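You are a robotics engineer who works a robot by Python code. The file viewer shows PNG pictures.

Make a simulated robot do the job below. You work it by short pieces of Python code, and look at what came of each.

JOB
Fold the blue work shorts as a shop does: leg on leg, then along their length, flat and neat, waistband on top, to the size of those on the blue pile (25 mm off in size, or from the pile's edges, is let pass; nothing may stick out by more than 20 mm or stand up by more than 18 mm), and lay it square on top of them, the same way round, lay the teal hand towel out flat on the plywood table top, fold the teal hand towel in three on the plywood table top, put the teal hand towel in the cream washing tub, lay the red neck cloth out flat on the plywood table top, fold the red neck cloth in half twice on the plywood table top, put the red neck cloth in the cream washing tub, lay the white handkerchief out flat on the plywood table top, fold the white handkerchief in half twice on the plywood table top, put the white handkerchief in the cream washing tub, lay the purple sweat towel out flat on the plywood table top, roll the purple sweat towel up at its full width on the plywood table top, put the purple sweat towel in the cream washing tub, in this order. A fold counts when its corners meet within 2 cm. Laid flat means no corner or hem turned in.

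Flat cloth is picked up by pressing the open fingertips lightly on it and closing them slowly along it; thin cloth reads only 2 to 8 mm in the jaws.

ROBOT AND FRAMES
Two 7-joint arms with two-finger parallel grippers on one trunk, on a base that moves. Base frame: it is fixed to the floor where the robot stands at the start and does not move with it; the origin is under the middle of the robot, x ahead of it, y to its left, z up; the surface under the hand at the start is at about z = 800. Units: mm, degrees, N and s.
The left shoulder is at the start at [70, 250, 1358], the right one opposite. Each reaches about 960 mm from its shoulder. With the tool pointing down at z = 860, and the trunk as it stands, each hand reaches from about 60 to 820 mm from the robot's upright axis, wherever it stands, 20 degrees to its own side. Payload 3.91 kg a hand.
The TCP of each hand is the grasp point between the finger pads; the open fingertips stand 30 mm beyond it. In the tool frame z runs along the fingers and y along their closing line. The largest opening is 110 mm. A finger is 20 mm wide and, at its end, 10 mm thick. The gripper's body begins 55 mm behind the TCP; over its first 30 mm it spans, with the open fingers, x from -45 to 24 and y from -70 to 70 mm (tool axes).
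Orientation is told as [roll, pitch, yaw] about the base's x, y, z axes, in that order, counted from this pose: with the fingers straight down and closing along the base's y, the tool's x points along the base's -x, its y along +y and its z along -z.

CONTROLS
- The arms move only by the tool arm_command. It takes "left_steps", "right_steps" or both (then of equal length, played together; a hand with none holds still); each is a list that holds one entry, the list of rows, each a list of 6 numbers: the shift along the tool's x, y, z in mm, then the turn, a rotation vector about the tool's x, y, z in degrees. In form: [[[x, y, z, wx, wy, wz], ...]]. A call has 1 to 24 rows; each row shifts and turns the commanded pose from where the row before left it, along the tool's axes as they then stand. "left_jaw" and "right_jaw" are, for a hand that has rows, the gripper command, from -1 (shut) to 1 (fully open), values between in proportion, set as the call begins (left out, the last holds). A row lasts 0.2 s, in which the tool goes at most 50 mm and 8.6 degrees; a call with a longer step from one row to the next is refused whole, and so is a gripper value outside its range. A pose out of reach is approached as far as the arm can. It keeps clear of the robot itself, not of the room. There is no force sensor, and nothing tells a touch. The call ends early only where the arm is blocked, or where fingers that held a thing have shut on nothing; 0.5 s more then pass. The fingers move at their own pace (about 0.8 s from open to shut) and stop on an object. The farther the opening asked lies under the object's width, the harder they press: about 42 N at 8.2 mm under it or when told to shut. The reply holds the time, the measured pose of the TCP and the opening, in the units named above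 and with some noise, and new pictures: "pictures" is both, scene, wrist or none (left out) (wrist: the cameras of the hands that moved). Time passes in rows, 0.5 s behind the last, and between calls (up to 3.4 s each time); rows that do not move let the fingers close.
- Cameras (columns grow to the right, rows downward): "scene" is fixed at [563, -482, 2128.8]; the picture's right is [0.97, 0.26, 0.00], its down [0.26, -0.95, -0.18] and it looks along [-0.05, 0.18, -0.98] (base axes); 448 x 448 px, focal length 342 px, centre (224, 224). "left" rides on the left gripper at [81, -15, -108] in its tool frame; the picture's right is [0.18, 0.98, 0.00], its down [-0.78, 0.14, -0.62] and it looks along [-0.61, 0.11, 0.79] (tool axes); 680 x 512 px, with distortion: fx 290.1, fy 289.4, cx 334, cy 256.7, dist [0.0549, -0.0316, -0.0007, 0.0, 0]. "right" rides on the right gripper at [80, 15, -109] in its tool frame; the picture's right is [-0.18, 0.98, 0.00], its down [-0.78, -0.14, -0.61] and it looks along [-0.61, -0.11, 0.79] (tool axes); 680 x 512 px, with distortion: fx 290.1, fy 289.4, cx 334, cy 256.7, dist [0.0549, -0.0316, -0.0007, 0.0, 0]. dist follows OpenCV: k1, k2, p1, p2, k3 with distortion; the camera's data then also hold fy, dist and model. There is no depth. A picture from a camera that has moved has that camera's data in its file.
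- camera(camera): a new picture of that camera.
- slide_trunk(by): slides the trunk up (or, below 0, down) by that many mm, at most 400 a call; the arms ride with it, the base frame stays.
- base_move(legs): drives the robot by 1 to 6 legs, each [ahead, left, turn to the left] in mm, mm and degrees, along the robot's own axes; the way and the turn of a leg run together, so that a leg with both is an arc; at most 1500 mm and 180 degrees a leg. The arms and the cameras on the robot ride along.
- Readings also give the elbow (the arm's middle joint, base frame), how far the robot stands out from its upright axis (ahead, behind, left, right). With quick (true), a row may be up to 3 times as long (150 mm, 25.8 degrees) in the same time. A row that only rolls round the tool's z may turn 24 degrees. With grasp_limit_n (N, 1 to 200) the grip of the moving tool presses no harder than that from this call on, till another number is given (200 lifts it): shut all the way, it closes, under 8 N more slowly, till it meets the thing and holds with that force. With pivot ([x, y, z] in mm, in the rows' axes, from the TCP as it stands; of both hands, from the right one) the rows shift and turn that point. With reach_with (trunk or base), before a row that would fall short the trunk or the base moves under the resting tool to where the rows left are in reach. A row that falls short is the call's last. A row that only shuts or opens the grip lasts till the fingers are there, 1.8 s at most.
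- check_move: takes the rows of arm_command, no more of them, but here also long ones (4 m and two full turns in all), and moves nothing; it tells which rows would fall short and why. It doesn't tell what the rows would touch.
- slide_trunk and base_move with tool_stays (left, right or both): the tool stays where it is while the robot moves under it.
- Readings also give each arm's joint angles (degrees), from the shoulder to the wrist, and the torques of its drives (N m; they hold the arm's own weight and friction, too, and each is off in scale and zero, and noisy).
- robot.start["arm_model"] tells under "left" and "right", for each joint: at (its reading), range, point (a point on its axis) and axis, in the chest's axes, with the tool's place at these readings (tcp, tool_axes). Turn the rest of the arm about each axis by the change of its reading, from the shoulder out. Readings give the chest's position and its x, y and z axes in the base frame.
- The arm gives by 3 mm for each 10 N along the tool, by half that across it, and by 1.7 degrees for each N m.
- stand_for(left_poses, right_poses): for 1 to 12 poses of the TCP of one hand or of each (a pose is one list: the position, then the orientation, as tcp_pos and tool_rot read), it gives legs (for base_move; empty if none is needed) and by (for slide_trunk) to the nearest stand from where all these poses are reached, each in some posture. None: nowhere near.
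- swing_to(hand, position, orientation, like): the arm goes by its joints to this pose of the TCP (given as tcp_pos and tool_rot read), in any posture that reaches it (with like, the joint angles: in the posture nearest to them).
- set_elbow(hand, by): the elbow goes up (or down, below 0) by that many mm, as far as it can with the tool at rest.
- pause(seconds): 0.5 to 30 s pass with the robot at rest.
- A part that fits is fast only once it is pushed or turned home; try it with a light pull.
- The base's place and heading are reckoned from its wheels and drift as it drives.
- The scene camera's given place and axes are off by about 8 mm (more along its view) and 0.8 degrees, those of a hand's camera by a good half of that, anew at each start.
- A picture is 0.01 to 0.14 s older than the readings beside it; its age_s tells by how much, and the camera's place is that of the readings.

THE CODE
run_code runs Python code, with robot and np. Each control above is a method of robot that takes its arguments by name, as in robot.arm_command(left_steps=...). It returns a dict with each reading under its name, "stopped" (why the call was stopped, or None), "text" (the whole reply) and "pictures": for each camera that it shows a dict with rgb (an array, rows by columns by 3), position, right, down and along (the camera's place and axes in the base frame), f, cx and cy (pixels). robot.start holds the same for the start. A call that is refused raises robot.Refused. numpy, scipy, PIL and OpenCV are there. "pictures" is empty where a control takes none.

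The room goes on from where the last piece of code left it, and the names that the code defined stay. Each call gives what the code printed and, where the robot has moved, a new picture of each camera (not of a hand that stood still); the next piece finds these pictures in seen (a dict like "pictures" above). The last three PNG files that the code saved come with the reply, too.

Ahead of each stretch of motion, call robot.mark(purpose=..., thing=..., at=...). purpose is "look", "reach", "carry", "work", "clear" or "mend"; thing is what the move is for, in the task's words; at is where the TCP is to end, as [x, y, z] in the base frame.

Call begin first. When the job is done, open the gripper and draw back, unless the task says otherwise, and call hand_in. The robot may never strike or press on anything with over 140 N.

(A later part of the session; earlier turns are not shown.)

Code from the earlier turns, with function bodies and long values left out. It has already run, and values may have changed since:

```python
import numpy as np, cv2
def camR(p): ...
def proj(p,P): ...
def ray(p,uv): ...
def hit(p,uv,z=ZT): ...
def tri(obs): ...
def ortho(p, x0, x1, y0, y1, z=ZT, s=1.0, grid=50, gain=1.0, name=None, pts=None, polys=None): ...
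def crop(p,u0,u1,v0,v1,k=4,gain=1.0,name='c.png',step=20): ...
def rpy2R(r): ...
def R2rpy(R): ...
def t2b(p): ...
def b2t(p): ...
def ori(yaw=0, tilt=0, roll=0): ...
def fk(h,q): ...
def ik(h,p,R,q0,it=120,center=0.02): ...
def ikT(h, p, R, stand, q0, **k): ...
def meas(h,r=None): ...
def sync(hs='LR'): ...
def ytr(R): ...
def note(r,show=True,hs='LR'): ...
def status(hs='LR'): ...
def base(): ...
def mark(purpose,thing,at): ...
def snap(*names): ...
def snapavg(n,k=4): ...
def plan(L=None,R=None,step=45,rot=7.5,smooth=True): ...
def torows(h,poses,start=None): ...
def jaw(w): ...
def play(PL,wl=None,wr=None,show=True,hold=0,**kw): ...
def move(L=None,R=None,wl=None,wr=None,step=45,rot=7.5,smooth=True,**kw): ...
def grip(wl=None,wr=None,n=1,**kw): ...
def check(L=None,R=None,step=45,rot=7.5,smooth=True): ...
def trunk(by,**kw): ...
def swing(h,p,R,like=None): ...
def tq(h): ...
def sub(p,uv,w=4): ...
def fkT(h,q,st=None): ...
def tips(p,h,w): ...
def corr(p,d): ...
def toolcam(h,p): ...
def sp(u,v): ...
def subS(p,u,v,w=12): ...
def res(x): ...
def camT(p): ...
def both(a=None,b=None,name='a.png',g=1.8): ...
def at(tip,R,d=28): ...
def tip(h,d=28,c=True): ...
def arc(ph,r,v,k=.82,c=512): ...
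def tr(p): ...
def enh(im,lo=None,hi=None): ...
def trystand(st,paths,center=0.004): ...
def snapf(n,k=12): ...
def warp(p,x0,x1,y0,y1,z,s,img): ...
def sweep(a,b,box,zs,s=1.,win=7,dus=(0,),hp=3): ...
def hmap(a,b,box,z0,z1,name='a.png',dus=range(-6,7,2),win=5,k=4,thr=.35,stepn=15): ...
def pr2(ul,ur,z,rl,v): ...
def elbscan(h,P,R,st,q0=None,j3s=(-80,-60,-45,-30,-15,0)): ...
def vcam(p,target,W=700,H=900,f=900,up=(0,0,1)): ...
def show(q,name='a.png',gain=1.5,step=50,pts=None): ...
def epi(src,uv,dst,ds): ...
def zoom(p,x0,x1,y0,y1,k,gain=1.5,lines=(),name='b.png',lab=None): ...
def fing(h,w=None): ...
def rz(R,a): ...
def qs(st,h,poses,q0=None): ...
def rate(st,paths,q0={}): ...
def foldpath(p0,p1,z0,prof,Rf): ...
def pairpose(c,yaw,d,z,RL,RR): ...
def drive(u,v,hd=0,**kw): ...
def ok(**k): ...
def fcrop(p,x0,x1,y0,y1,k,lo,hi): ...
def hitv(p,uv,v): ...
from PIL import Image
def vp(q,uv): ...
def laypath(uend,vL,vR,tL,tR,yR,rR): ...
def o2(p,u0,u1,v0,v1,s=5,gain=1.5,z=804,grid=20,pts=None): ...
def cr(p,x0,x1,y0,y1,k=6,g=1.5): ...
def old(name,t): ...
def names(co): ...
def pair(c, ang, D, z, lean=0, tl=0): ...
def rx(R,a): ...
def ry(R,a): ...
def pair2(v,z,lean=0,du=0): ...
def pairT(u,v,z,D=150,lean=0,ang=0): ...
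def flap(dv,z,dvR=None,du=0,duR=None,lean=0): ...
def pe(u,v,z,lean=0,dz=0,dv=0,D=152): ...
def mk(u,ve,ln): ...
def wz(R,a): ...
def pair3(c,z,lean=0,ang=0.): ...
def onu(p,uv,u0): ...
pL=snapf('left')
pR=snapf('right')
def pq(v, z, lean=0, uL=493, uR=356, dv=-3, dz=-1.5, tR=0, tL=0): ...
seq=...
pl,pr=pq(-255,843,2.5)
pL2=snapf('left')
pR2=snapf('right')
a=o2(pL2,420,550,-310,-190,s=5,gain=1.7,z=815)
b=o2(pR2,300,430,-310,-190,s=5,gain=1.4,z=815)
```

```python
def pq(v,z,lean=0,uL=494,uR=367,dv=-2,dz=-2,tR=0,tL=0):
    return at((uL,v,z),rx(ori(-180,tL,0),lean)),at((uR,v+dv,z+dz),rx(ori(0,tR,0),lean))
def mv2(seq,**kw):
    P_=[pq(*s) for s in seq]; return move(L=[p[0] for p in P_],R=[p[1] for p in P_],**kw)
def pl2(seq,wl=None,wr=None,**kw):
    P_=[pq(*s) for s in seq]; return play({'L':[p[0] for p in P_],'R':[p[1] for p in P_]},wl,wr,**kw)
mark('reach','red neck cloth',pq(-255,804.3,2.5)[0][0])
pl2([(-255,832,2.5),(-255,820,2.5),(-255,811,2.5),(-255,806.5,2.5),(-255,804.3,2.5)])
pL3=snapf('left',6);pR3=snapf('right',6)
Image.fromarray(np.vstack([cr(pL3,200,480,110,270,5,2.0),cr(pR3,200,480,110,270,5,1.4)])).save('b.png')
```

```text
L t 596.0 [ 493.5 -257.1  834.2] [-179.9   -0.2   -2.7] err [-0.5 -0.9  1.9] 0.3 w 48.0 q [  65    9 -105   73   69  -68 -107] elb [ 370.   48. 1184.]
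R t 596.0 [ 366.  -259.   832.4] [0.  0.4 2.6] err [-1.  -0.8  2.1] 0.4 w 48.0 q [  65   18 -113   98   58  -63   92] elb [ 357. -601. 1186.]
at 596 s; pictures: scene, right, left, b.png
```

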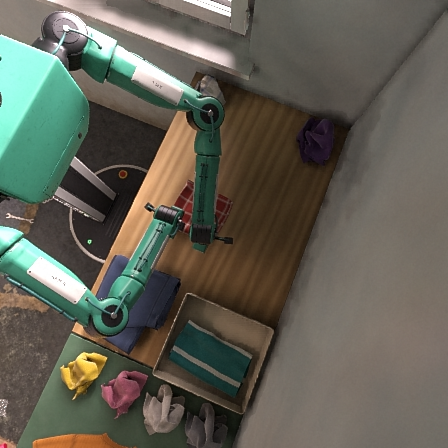

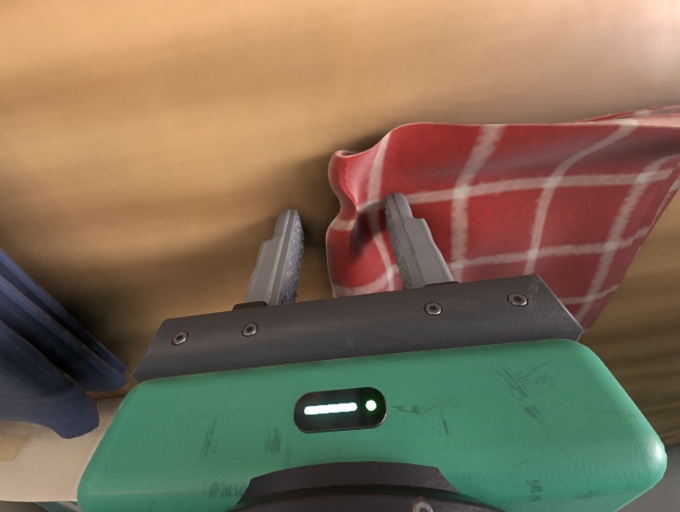

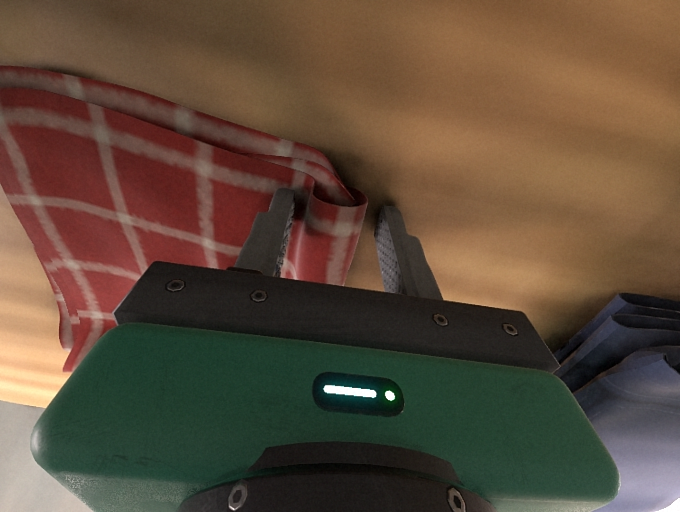

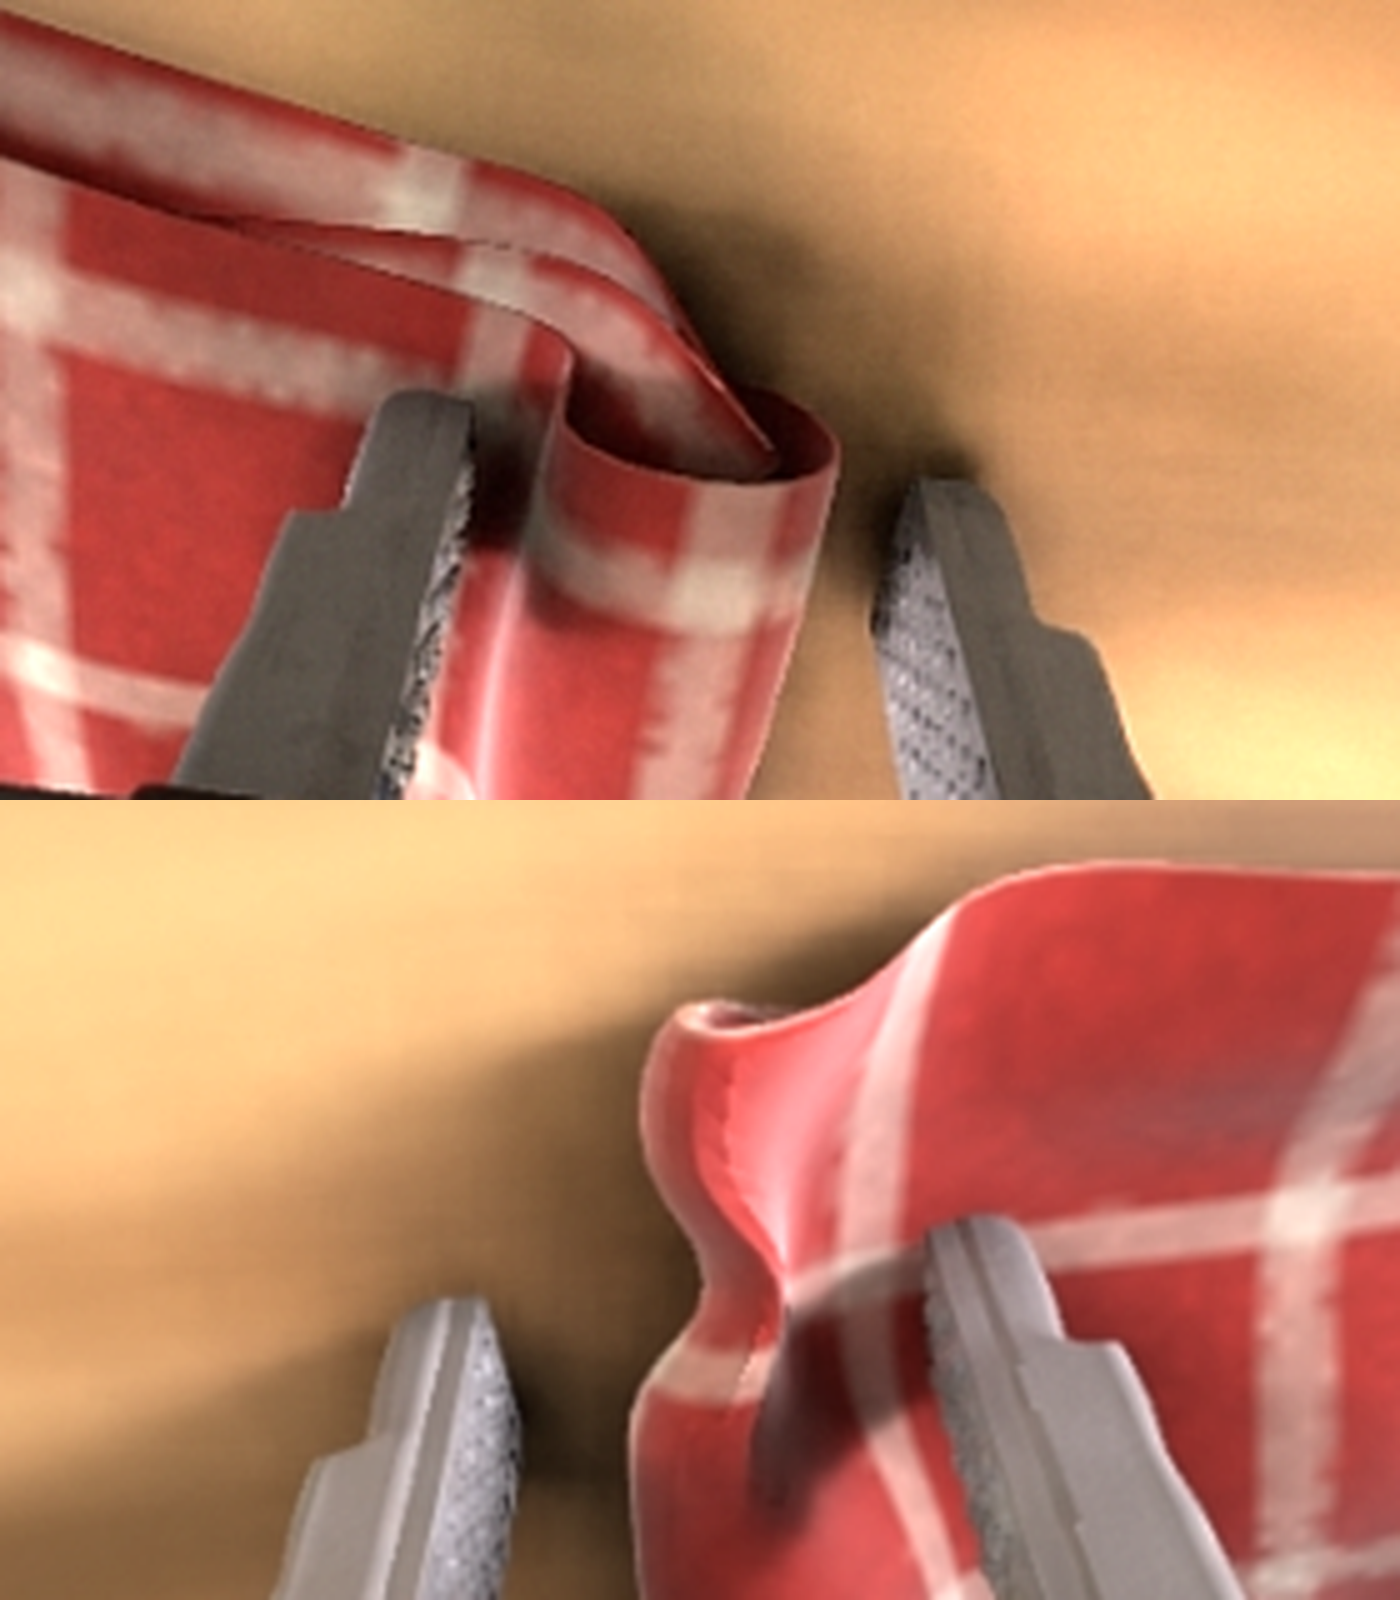

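```python
mark('work','red neck cloth',pq(-241,804.3,4)[0][0])
pl2([(-250,804.3,3),(-245,804.3,3.5),(-241,804.3,4)],wl=20,wr=20,grasp_limit_n=30)
pL4=snapf('left',6);pR4=snapf('right',6)
Image.fromarray(np.vstack([cr(pL4,200,480,110,270,5,2.0),cr(pR4,200,480,110,270,5,1.4)])).save('b.png')
```

```text
L t 597.1 [ 494.5 -244.6  834.8] [-179.9   -0.1   -3.7] err [ 0.5 -1.6  2.6] 0.3 w 21.1 q [  65   10 -106   74   68  -69 -107] elb [ 370.   56. 1186.]
R t 597.1 [ 366.7 -244.9  832.8] [-0.1  0.   4.4] err [-0.3  0.   2.6] 0.4 w 18.9 q [  64   17 -112   97   59  -62   92] elb [ 356. -595. 1182.]
at 597 s; pictures: scene, right, left, b.png
```

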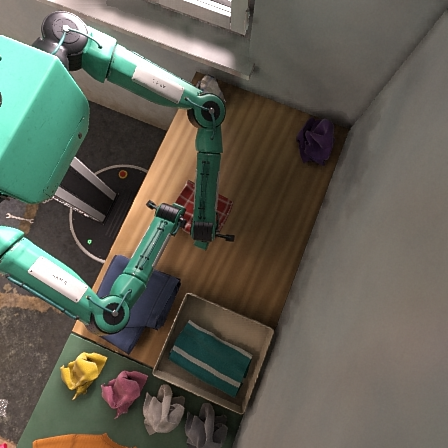

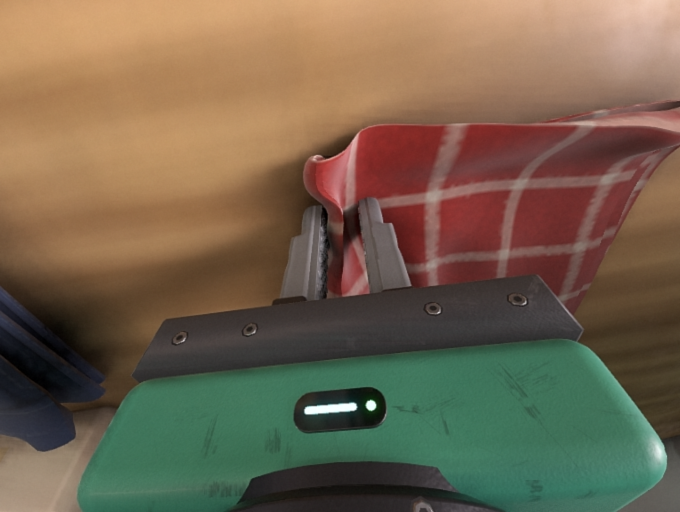

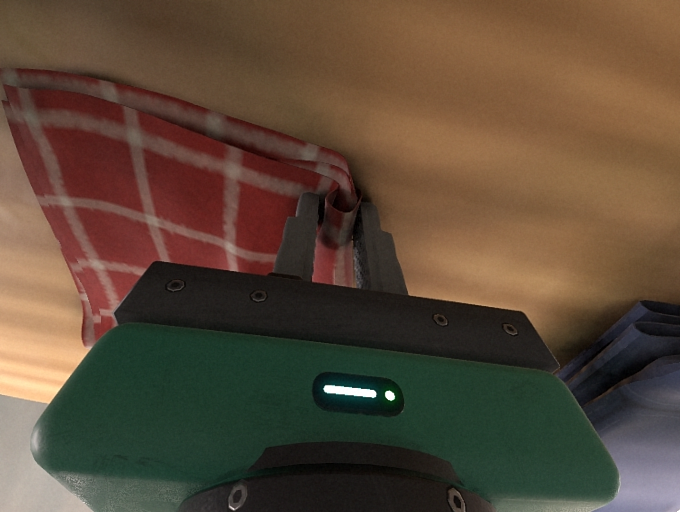

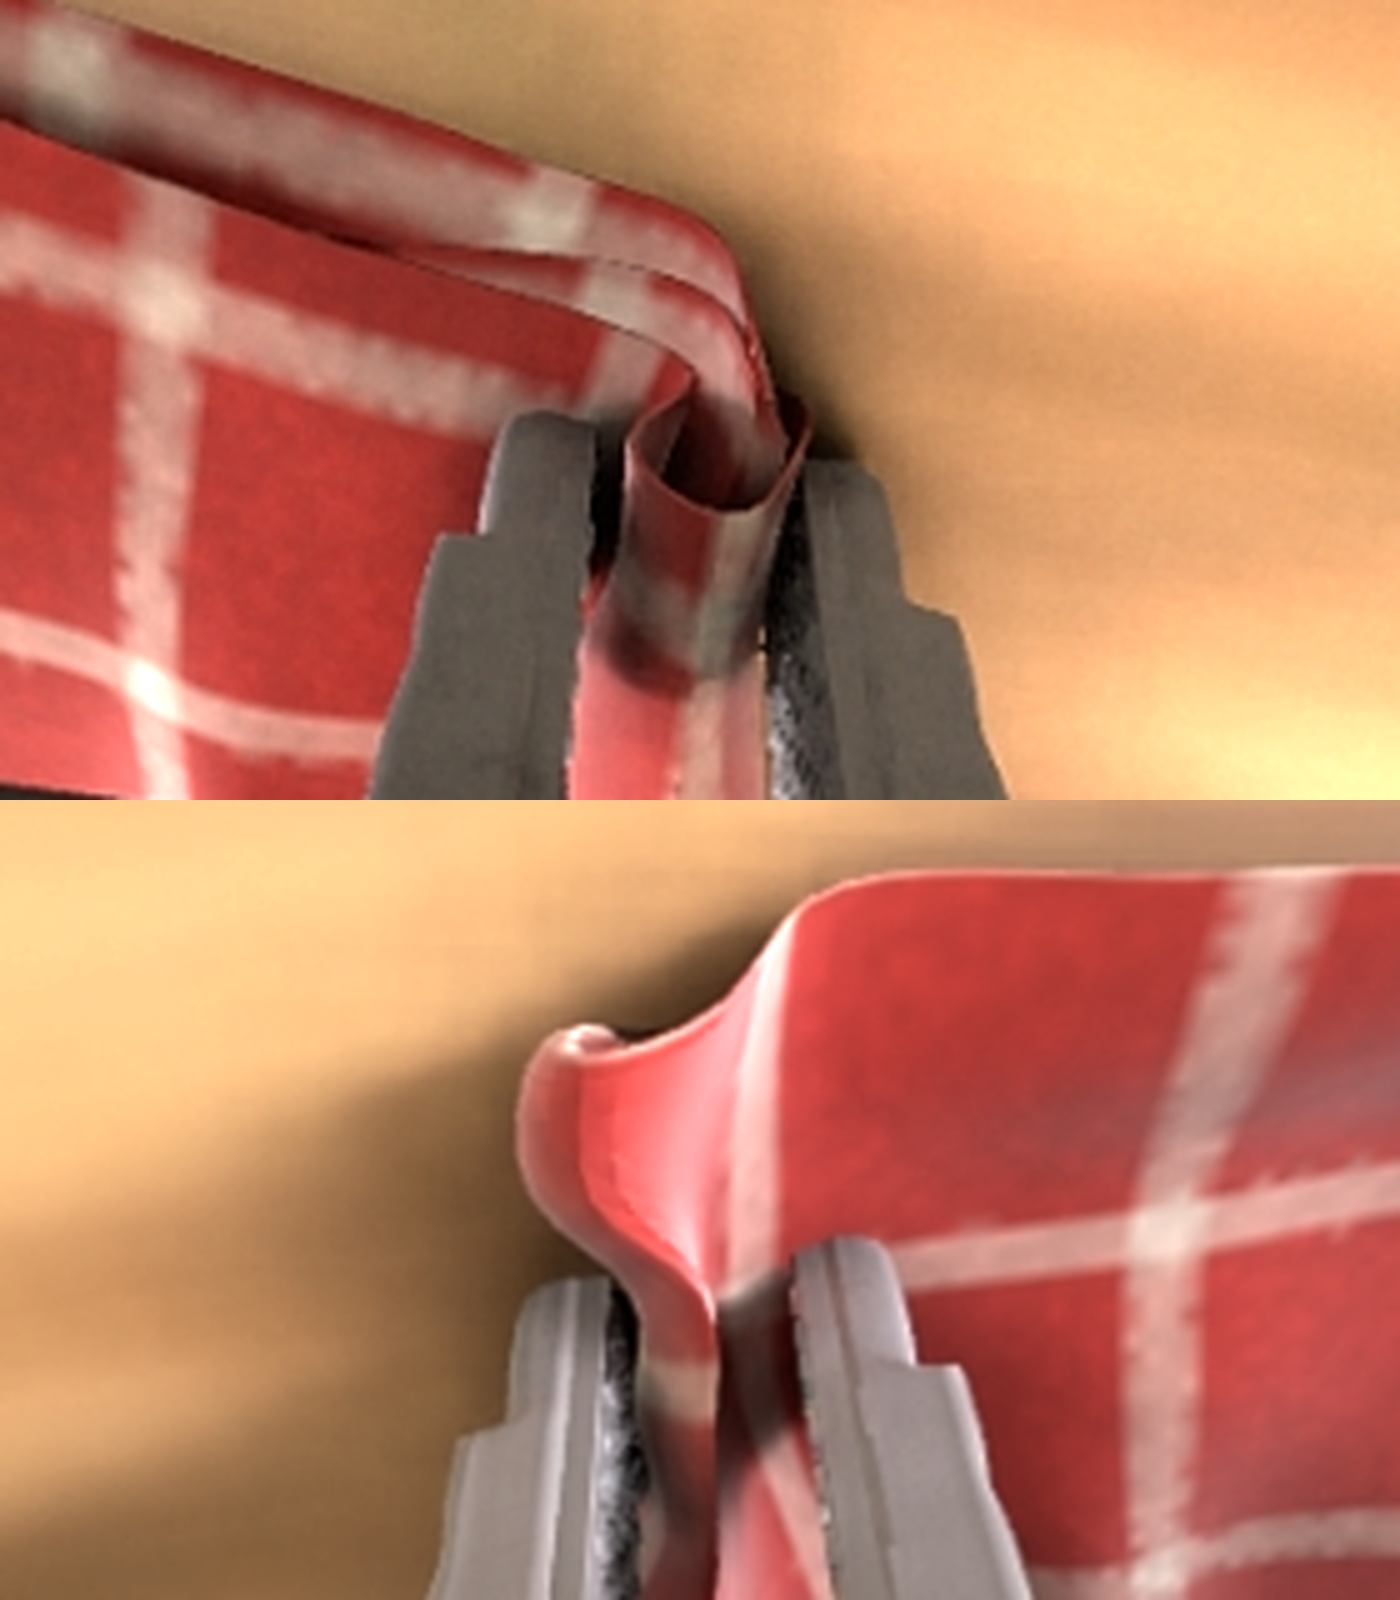

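```python
pl2([(-238,804.3,4),(-235,804.3,4),(-233,804.3,4)],wl=0,wr=0,grasp_limit_n=30,hold=2)
pL5=snapf('left',8);pR5=snapf('right',6)
Image.fromarray(np.vstack([cr(pL5,200,480,110,270,5,2.0),cr(pR5,200,480,110,270,5,1.4)])).save('b.png')
a=o2(pL5,420,550,-260,-50,s=6,gain=1.7,z=805)
```

```text
L t 598.8 [ 493.4 -236.3  834.9] [180.   -0.   -3.9] err [-0.6 -1.4  2.7] 0.1 w 3.5 q [  65   11 -106   75   68  -69 -107] elb [ 370.   63. 1187.]
R t 598.8 [ 367.  -237.2  833. ] [-0.2  0.4  4. ] err [ 0.  -0.3  2.8] 0.4 w 2.6 q [  64   16 -112   97   58  -63   92] elb [ 357. -586. 1180.]
at 599 s; pictures: scene, right, left, b.png, a.png
```

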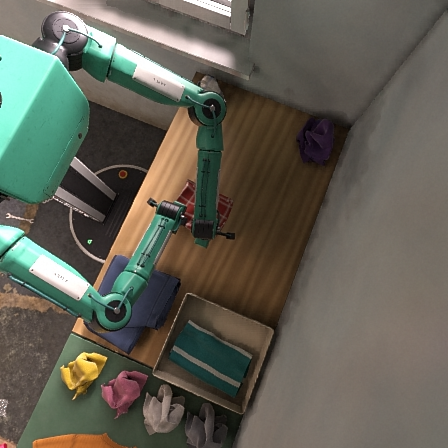

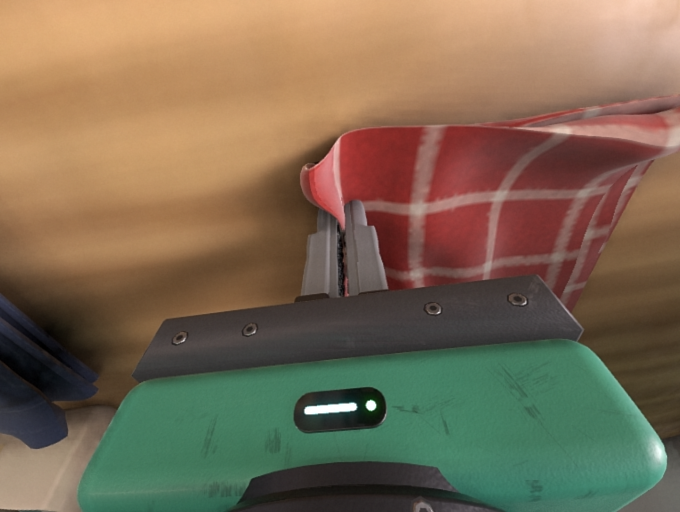

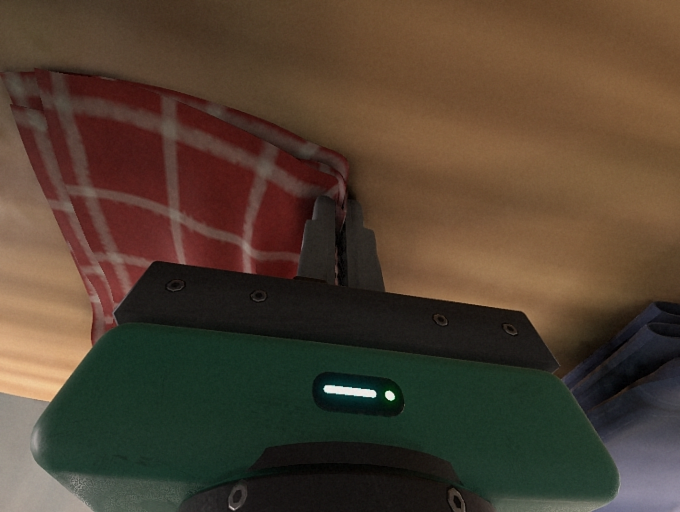

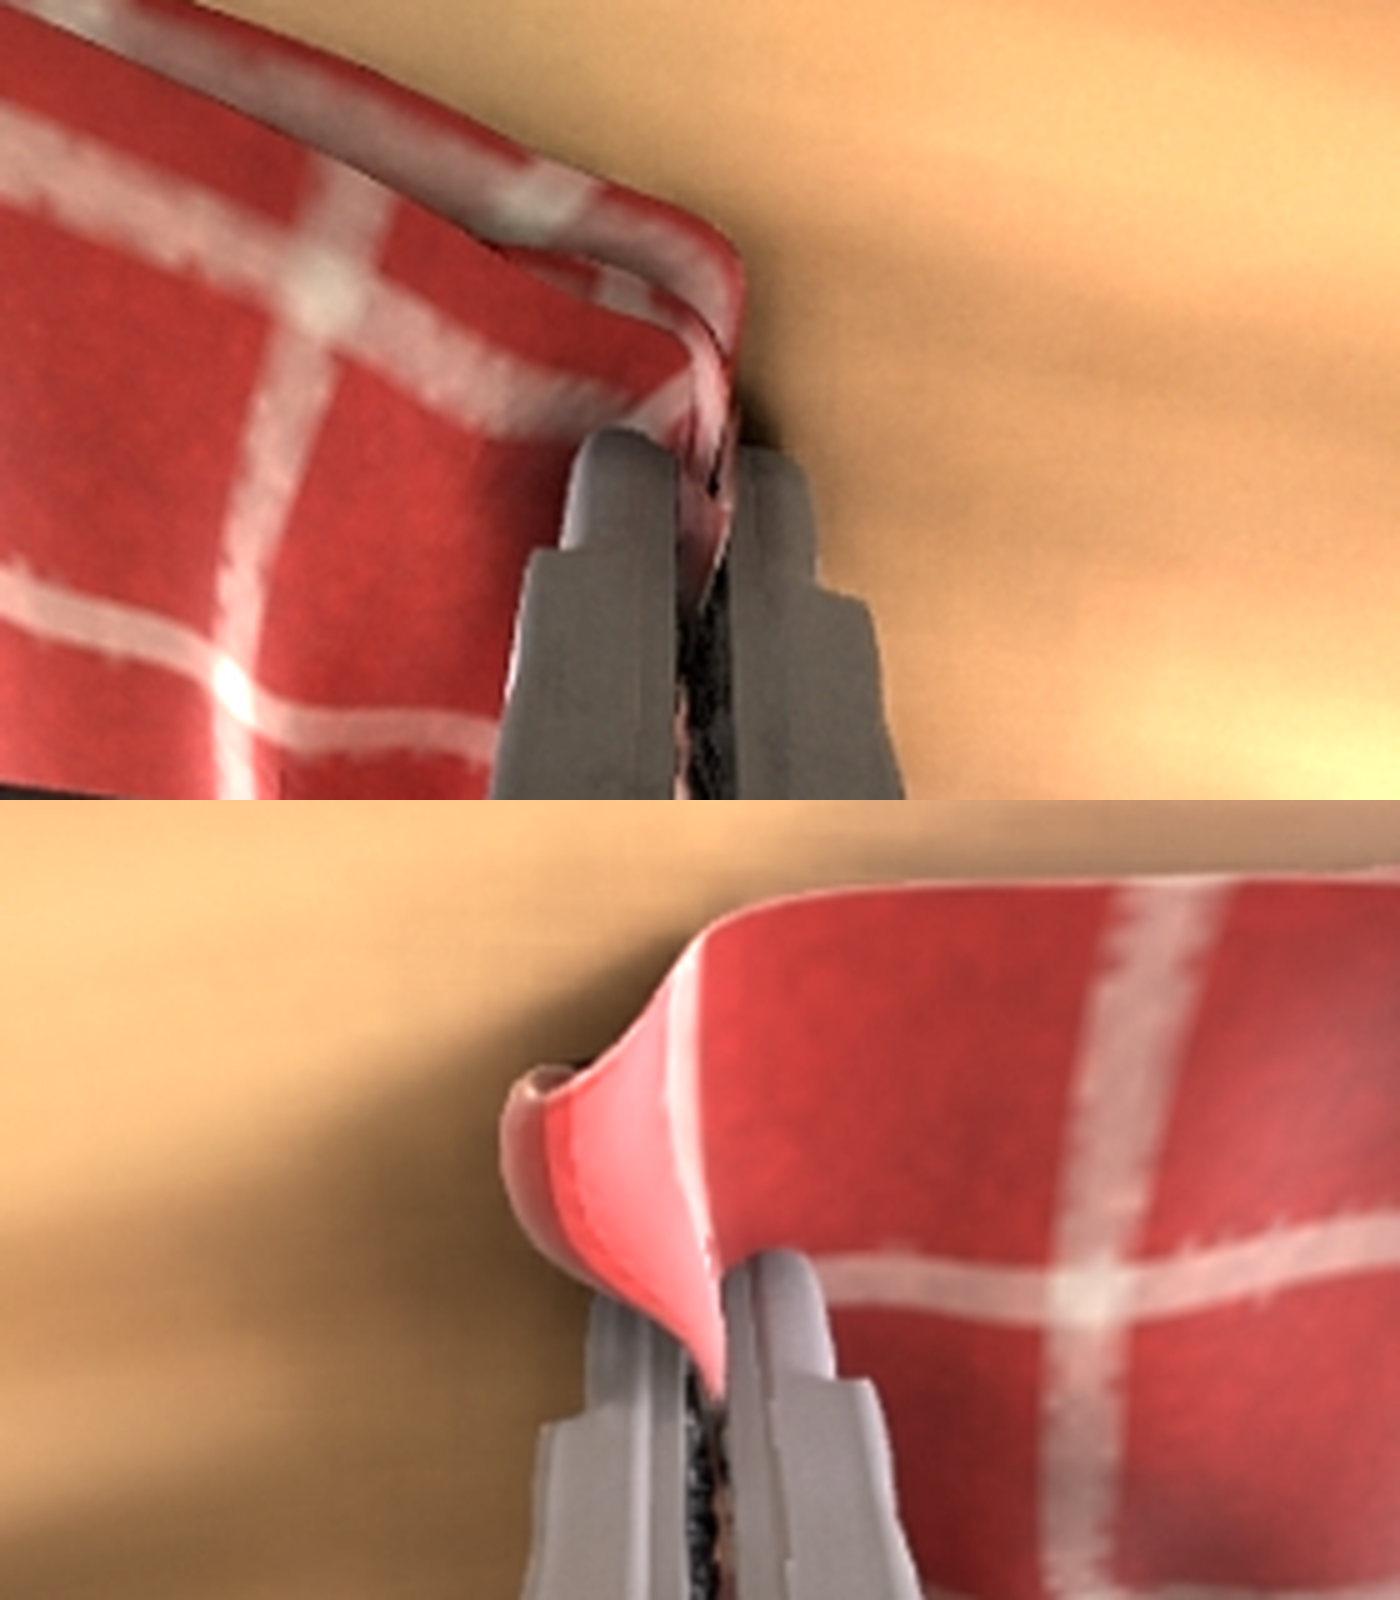

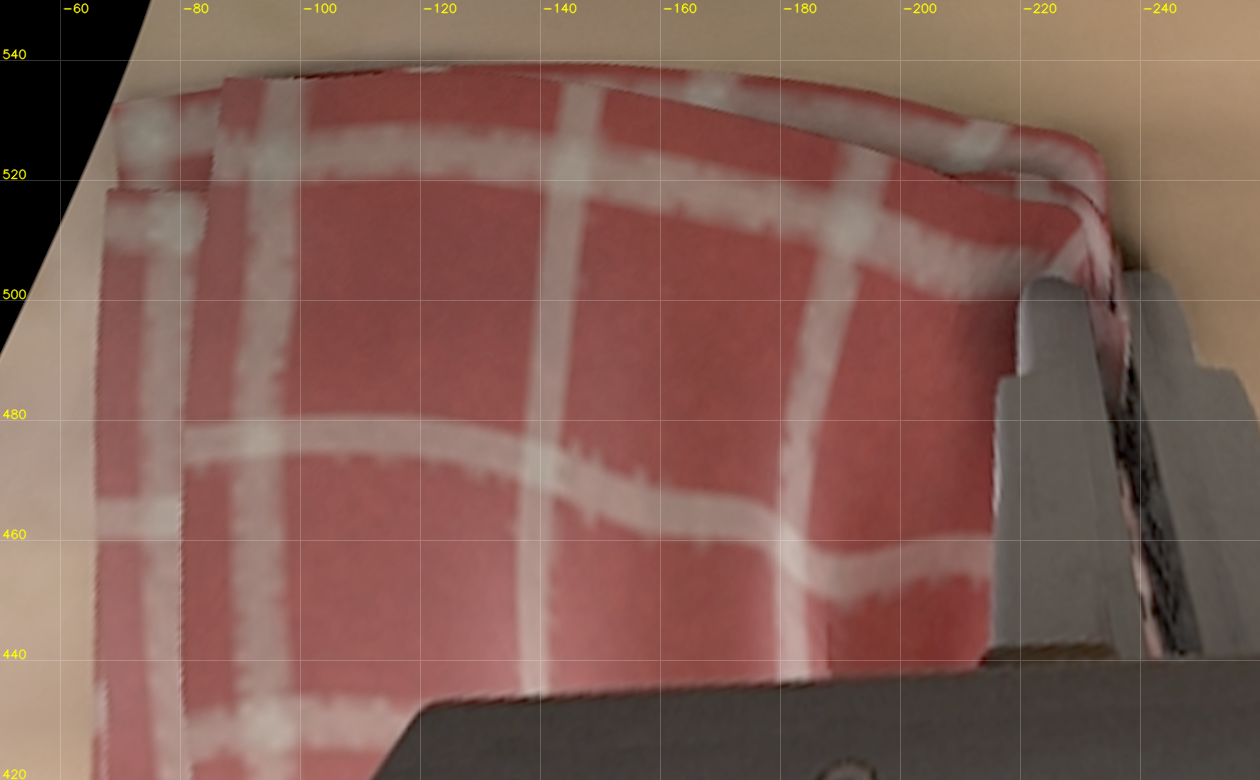

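```python
mark('work','red neck cloth',pq(-270,905,0)[0][0])
mv2([(-233,820,3),(-245,860,0),(-270,905,0)],step=25)
pL6=snapf('left',8);pR6=snapf('right',6)
a=o2(pL6,420,560,-290,-110,s=6,gain=1.7,z=805)
```

```text
L t 600.3 [ 493.7 -270.5  933.5] [179.9  -0.1  -0.3] err [-0.3 -0.5  0.5] 0.3 w 3.2 q [  72   12 -101   84   73  -74 -103] elb [ 387.   69. 1233.]
R t 600.3 [ 366.8 -272.9  931.2] [-0.3  0.3  0.2] err [-0.2 -0.9  0.2] 0.5 w 2.6 q [  73   22 -109  110   65  -73   95] elb [ 371. -625. 1241.]
at 601 s; pictures: scene, right, left, a.png
```

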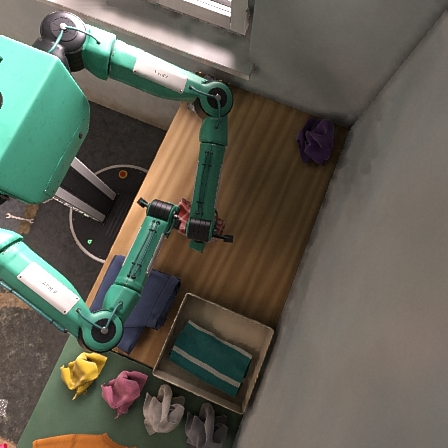

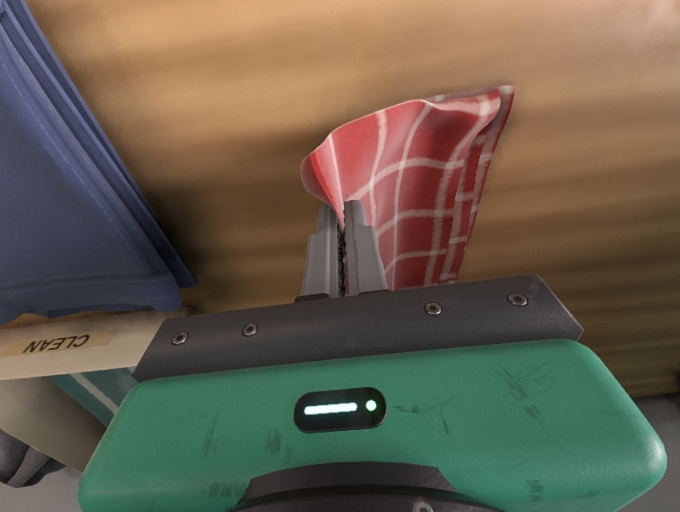

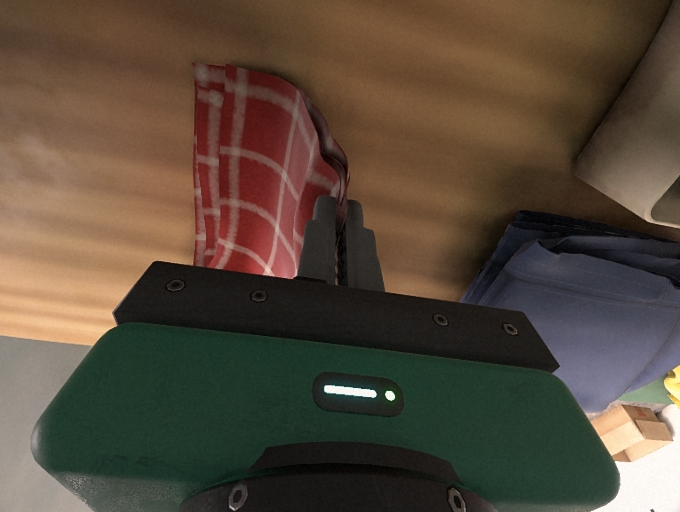

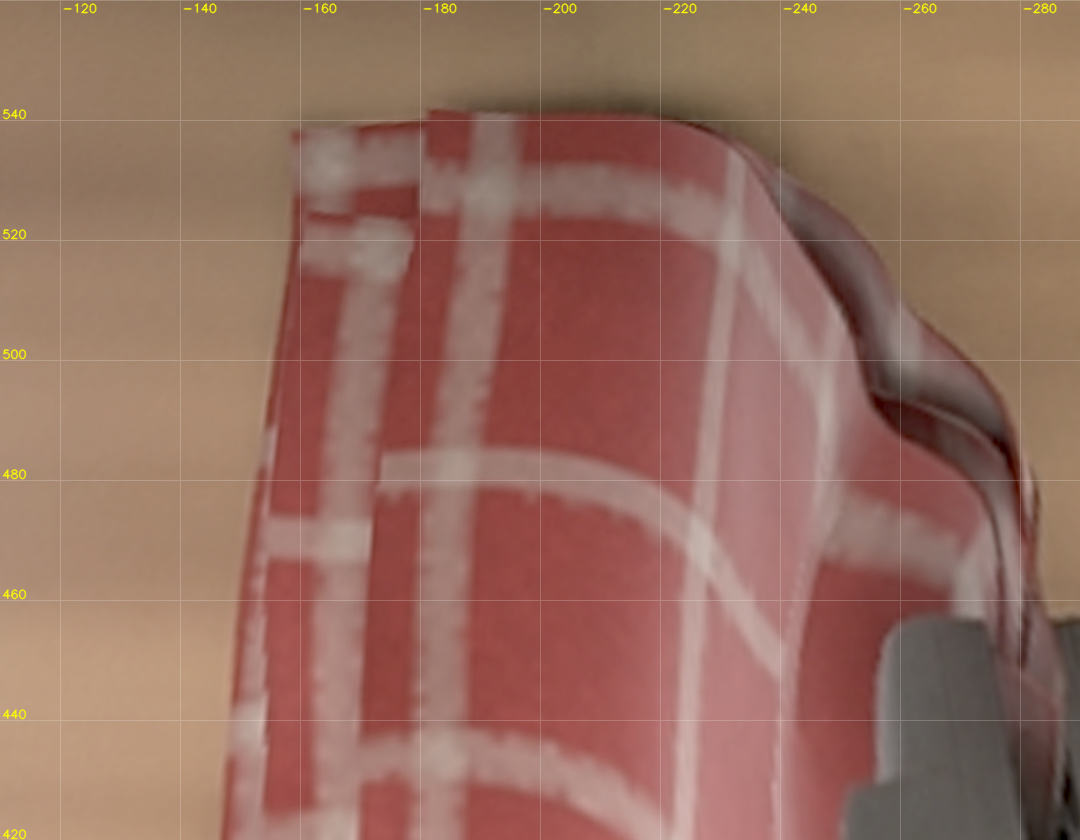

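```python
mark('work','red neck cloth',pq(-270,905,-20)[0][0])
mv2([(-310,950,0),(-345,988,0),(-352,995,-3)],step=30)
pL7=snapf('left',4)
mv2([(-340,972,-8),(-308,942,-15),(-268,905,-22)],step=22)
pL8=snapf('left',8);pR8=snapf('right',6)
a=o2(pL8,420,570,-420,-240,s=6,gain=1.7,z=805)
Image.fromarray(cr(pL7,240,440,60,260,5,2.0)).save('b.png')
```

```text
L t 602.7 [ 494.8 -351.  1023.7] [179.9   0.1   2.7] err [ 0.8 -0.5  0.7] 0.3 w 3.2 q [  78    4  -96   82   79  -79 -101] elb [ 402.   15. 1271.]
R t 602.7 [ 365.2 -353.1 1020.6] [-0.3 -0.  -2.8] err [-1.8 -0.5 -0.4] 0.4 w 2.6 q [  83   34 -107  122   73  -79   92] elb [ 349. -700. 1309.]
L t 604.8 [ 494.4 -255.4  931.3] [-179.7    0.1   22.4] err [0.4 2.2 0.3] 0.5 w 3.2 q [  65   24  -94   90   75  -56 -113] elb [ 353.  147. 1200.]
R t 604.8 [ 365.2 -257.7  928.5] [ -0.2   0.3 -22.1] err [-1.8  1.8 -0.5] 0.3 w 2.6 q [  75    8 -114  100   73  -90   99] elb [ 394. -528. 1249.]
at 605 s; pictures: scene, right, left, a.png, b.png
```

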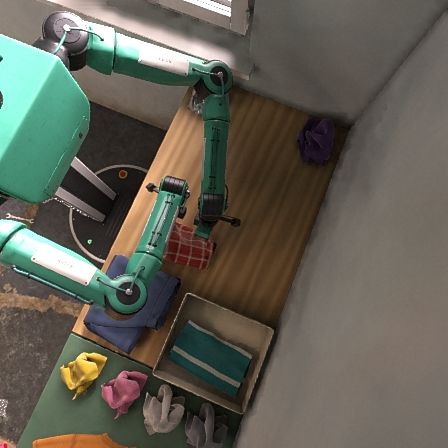

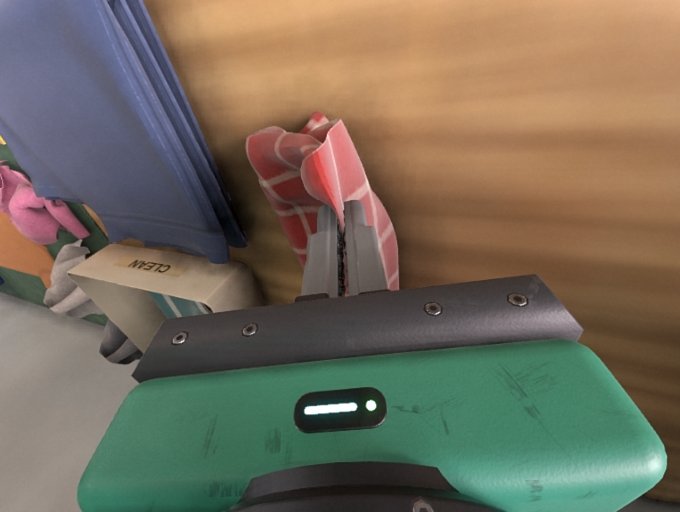

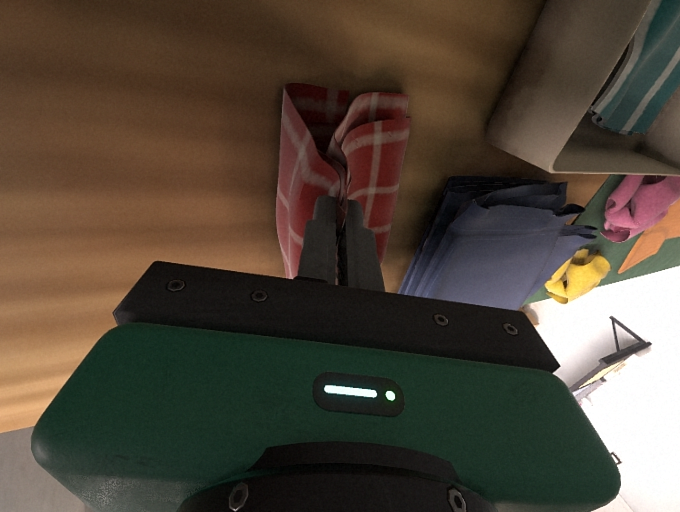

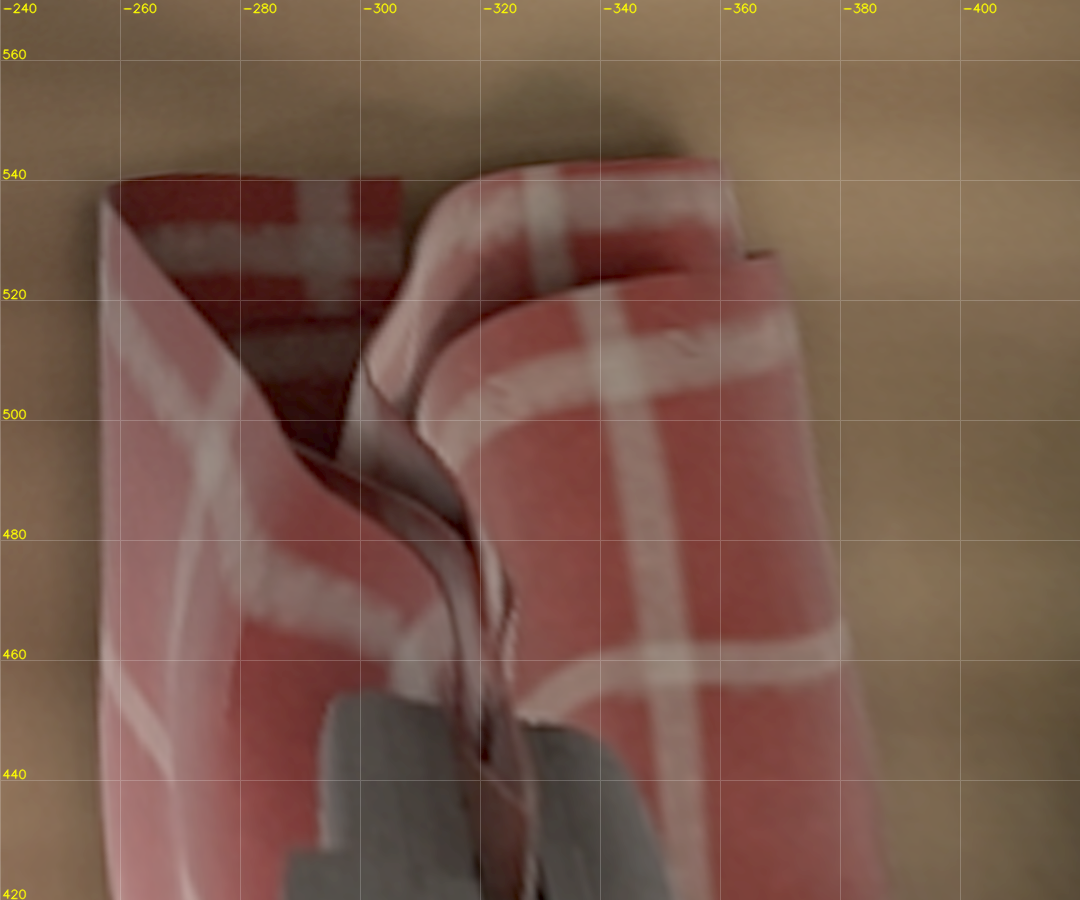

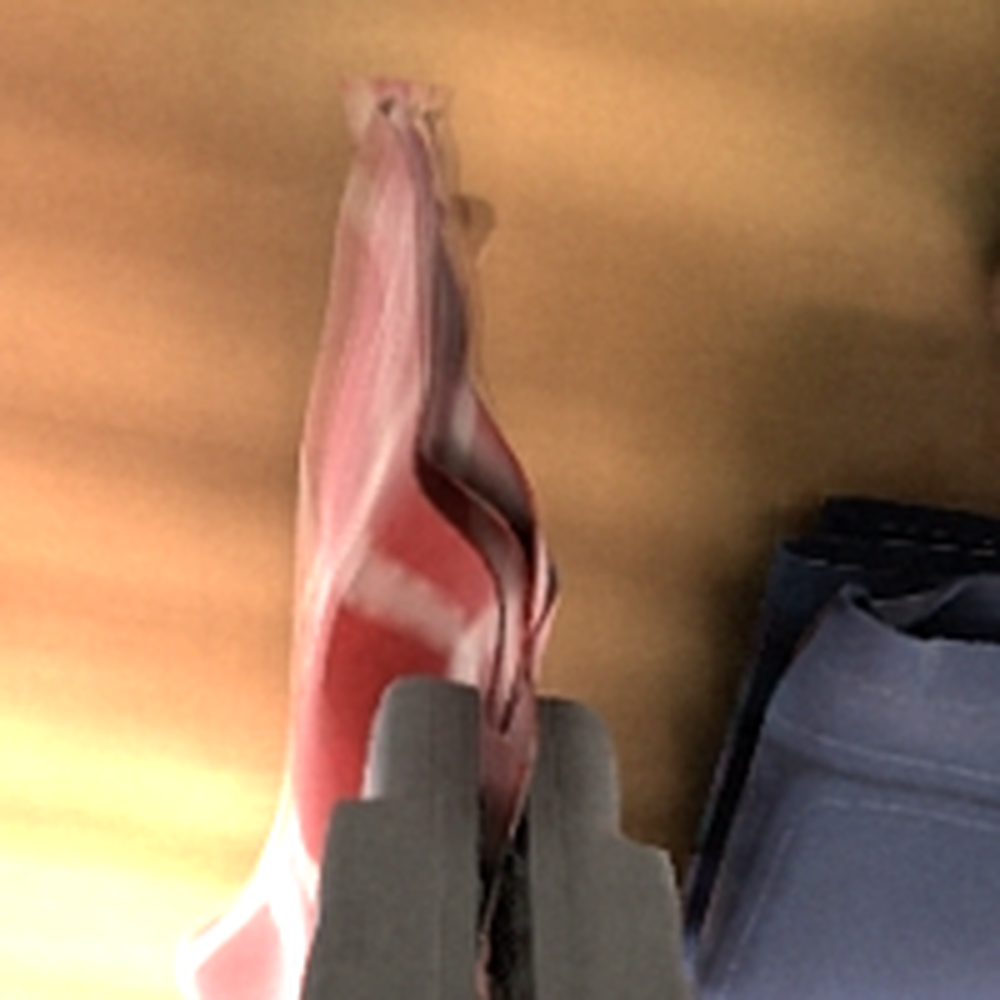

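```python
mark('mend','red neck cloth',pq(-310,978,-12)[0][0])
mv2([(-285,945,-17),(-310,978,-12)],step=20)
note(robot.pause(seconds=1.0),False)
pL9=snapf('left',8);pR9=snapf('right',6)
Image.fromarray(np.hstack([cr(pL9,260,420,60,260,5,2.0),cr(pR9,260,420,60,260,5,1.4)])).save('b.png')
```

```text
L t 606.8 [ 494.1 -304.  1005.6] [-179.8   -0.    12.1] err [0.1 0.2 0.2] 0.2 w 3.2 q [  74   15  -94   90   77  -70 -103] elb [ 389.   89. 1248.]
R t 606.8 [ 365.1 -306.8 1003.7] [ -0.1   0.3 -11.9] err [-1.9 -0.6  0.3] 0.3 w 2.6 q [  82   21 -108  115   74  -86   97] elb [ 385. -621. 1297.]
at 608 s; pictures: scene, right, left, b.png
```

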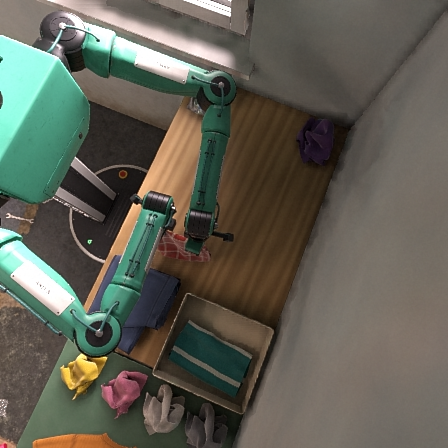

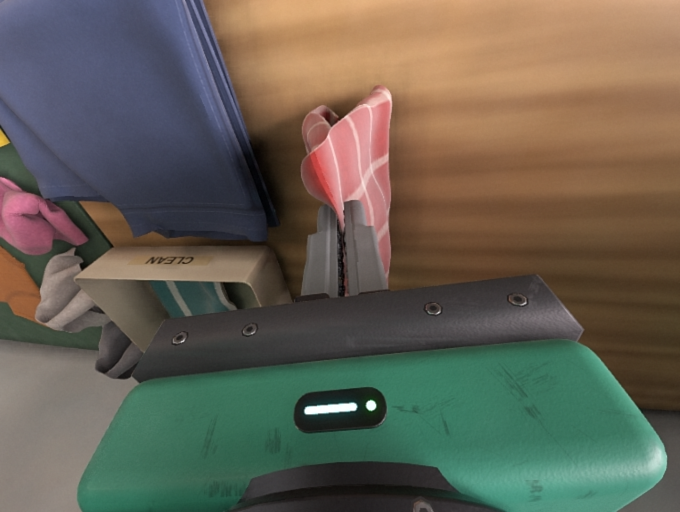

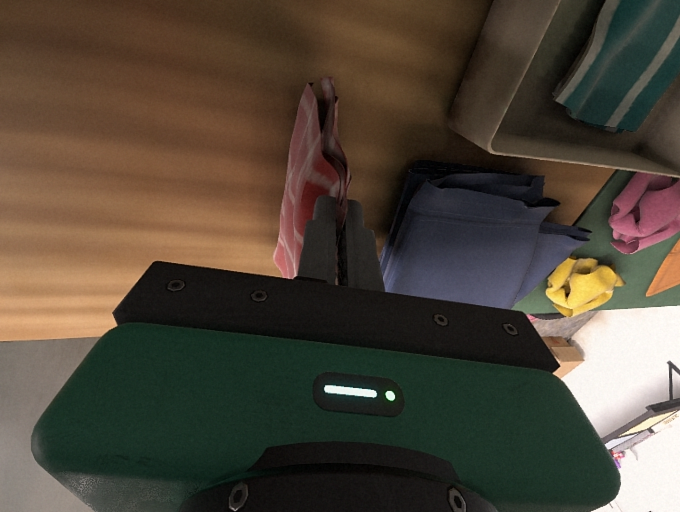

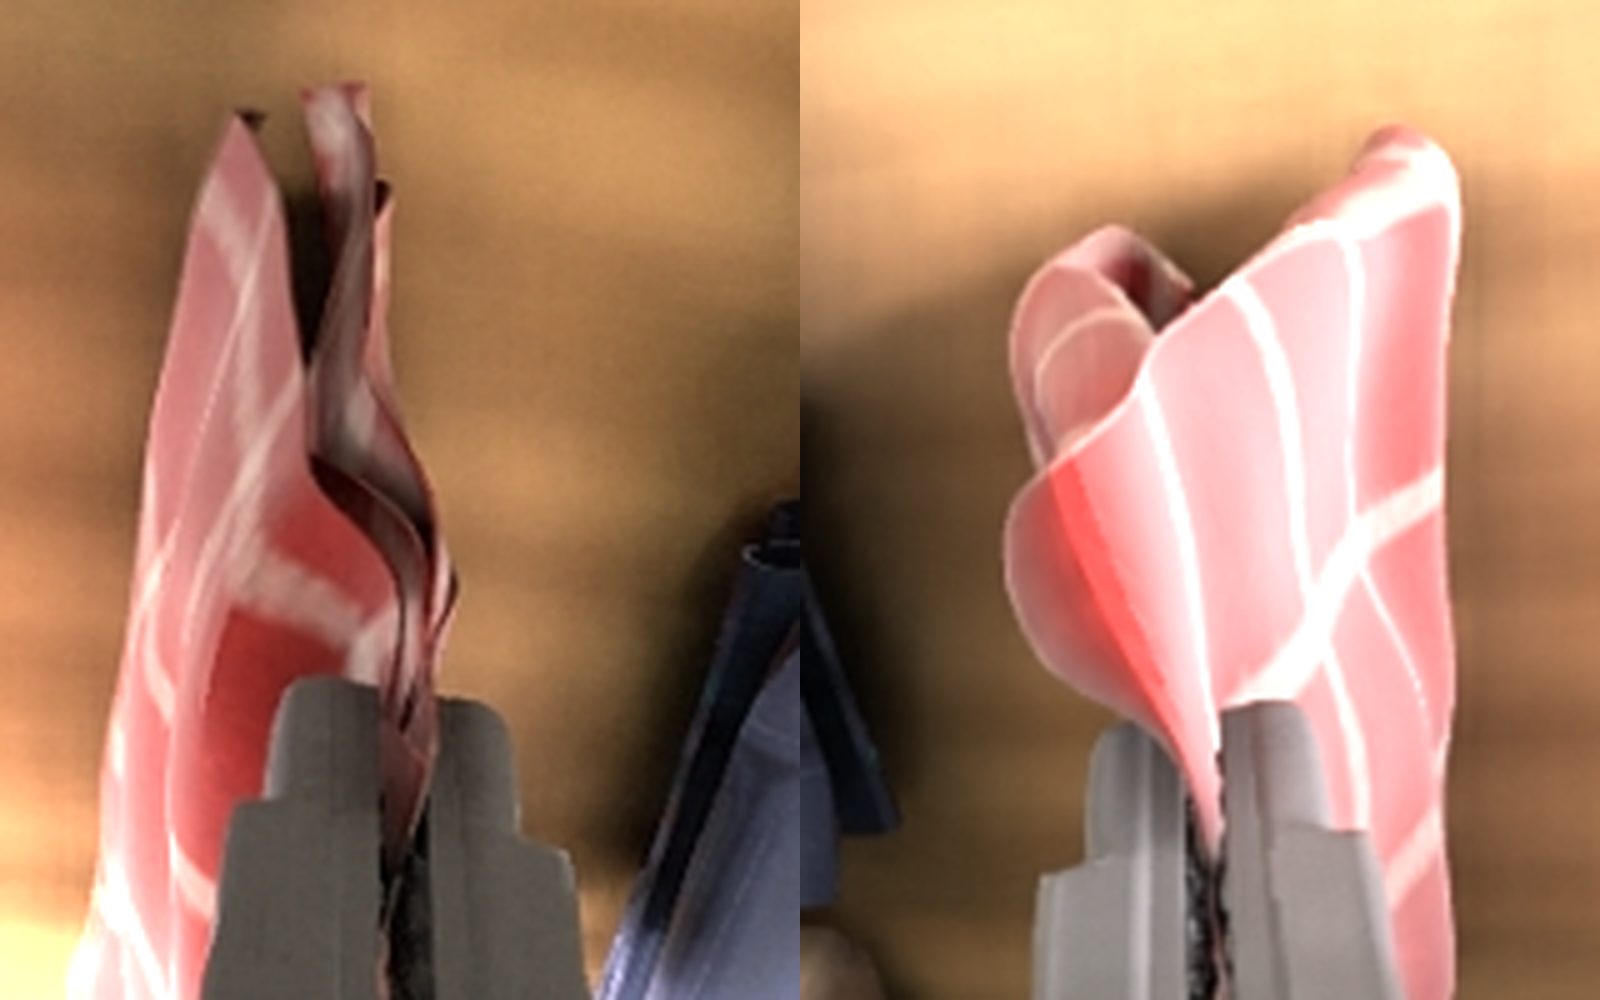

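```python
mv2([(-325,1005,-12)],step=15)
pL9=snapf('left',4);pR9=snapf('right',4)
Image.fromarray(np.hstack([cr(pL9,260,420,60,260,5,2.0),cr(pR9,260,420,60,260,5,1.2)])).save('b.png')
```

```text
L t 609.5 [ 494.4 -319.1 1032.6] [-179.8    0.1   12.1] err [0.4 0.1 0.2] 0.2 w 3.2 q [  76   13  -92   90   78  -73 -102] elb [ 395.   77. 1260.]
R t 609.5 [ 365.4 -320.5 1030.1] [ -0.1   0.3 -12. ] err [-1.6  0.7 -0.3] 0.3 w 2.6 q [  84   24 -107  118   77  -88   97] elb [ 382. -639. 1313.]
at 610 s; pictures: scene, right, left, b.png
```

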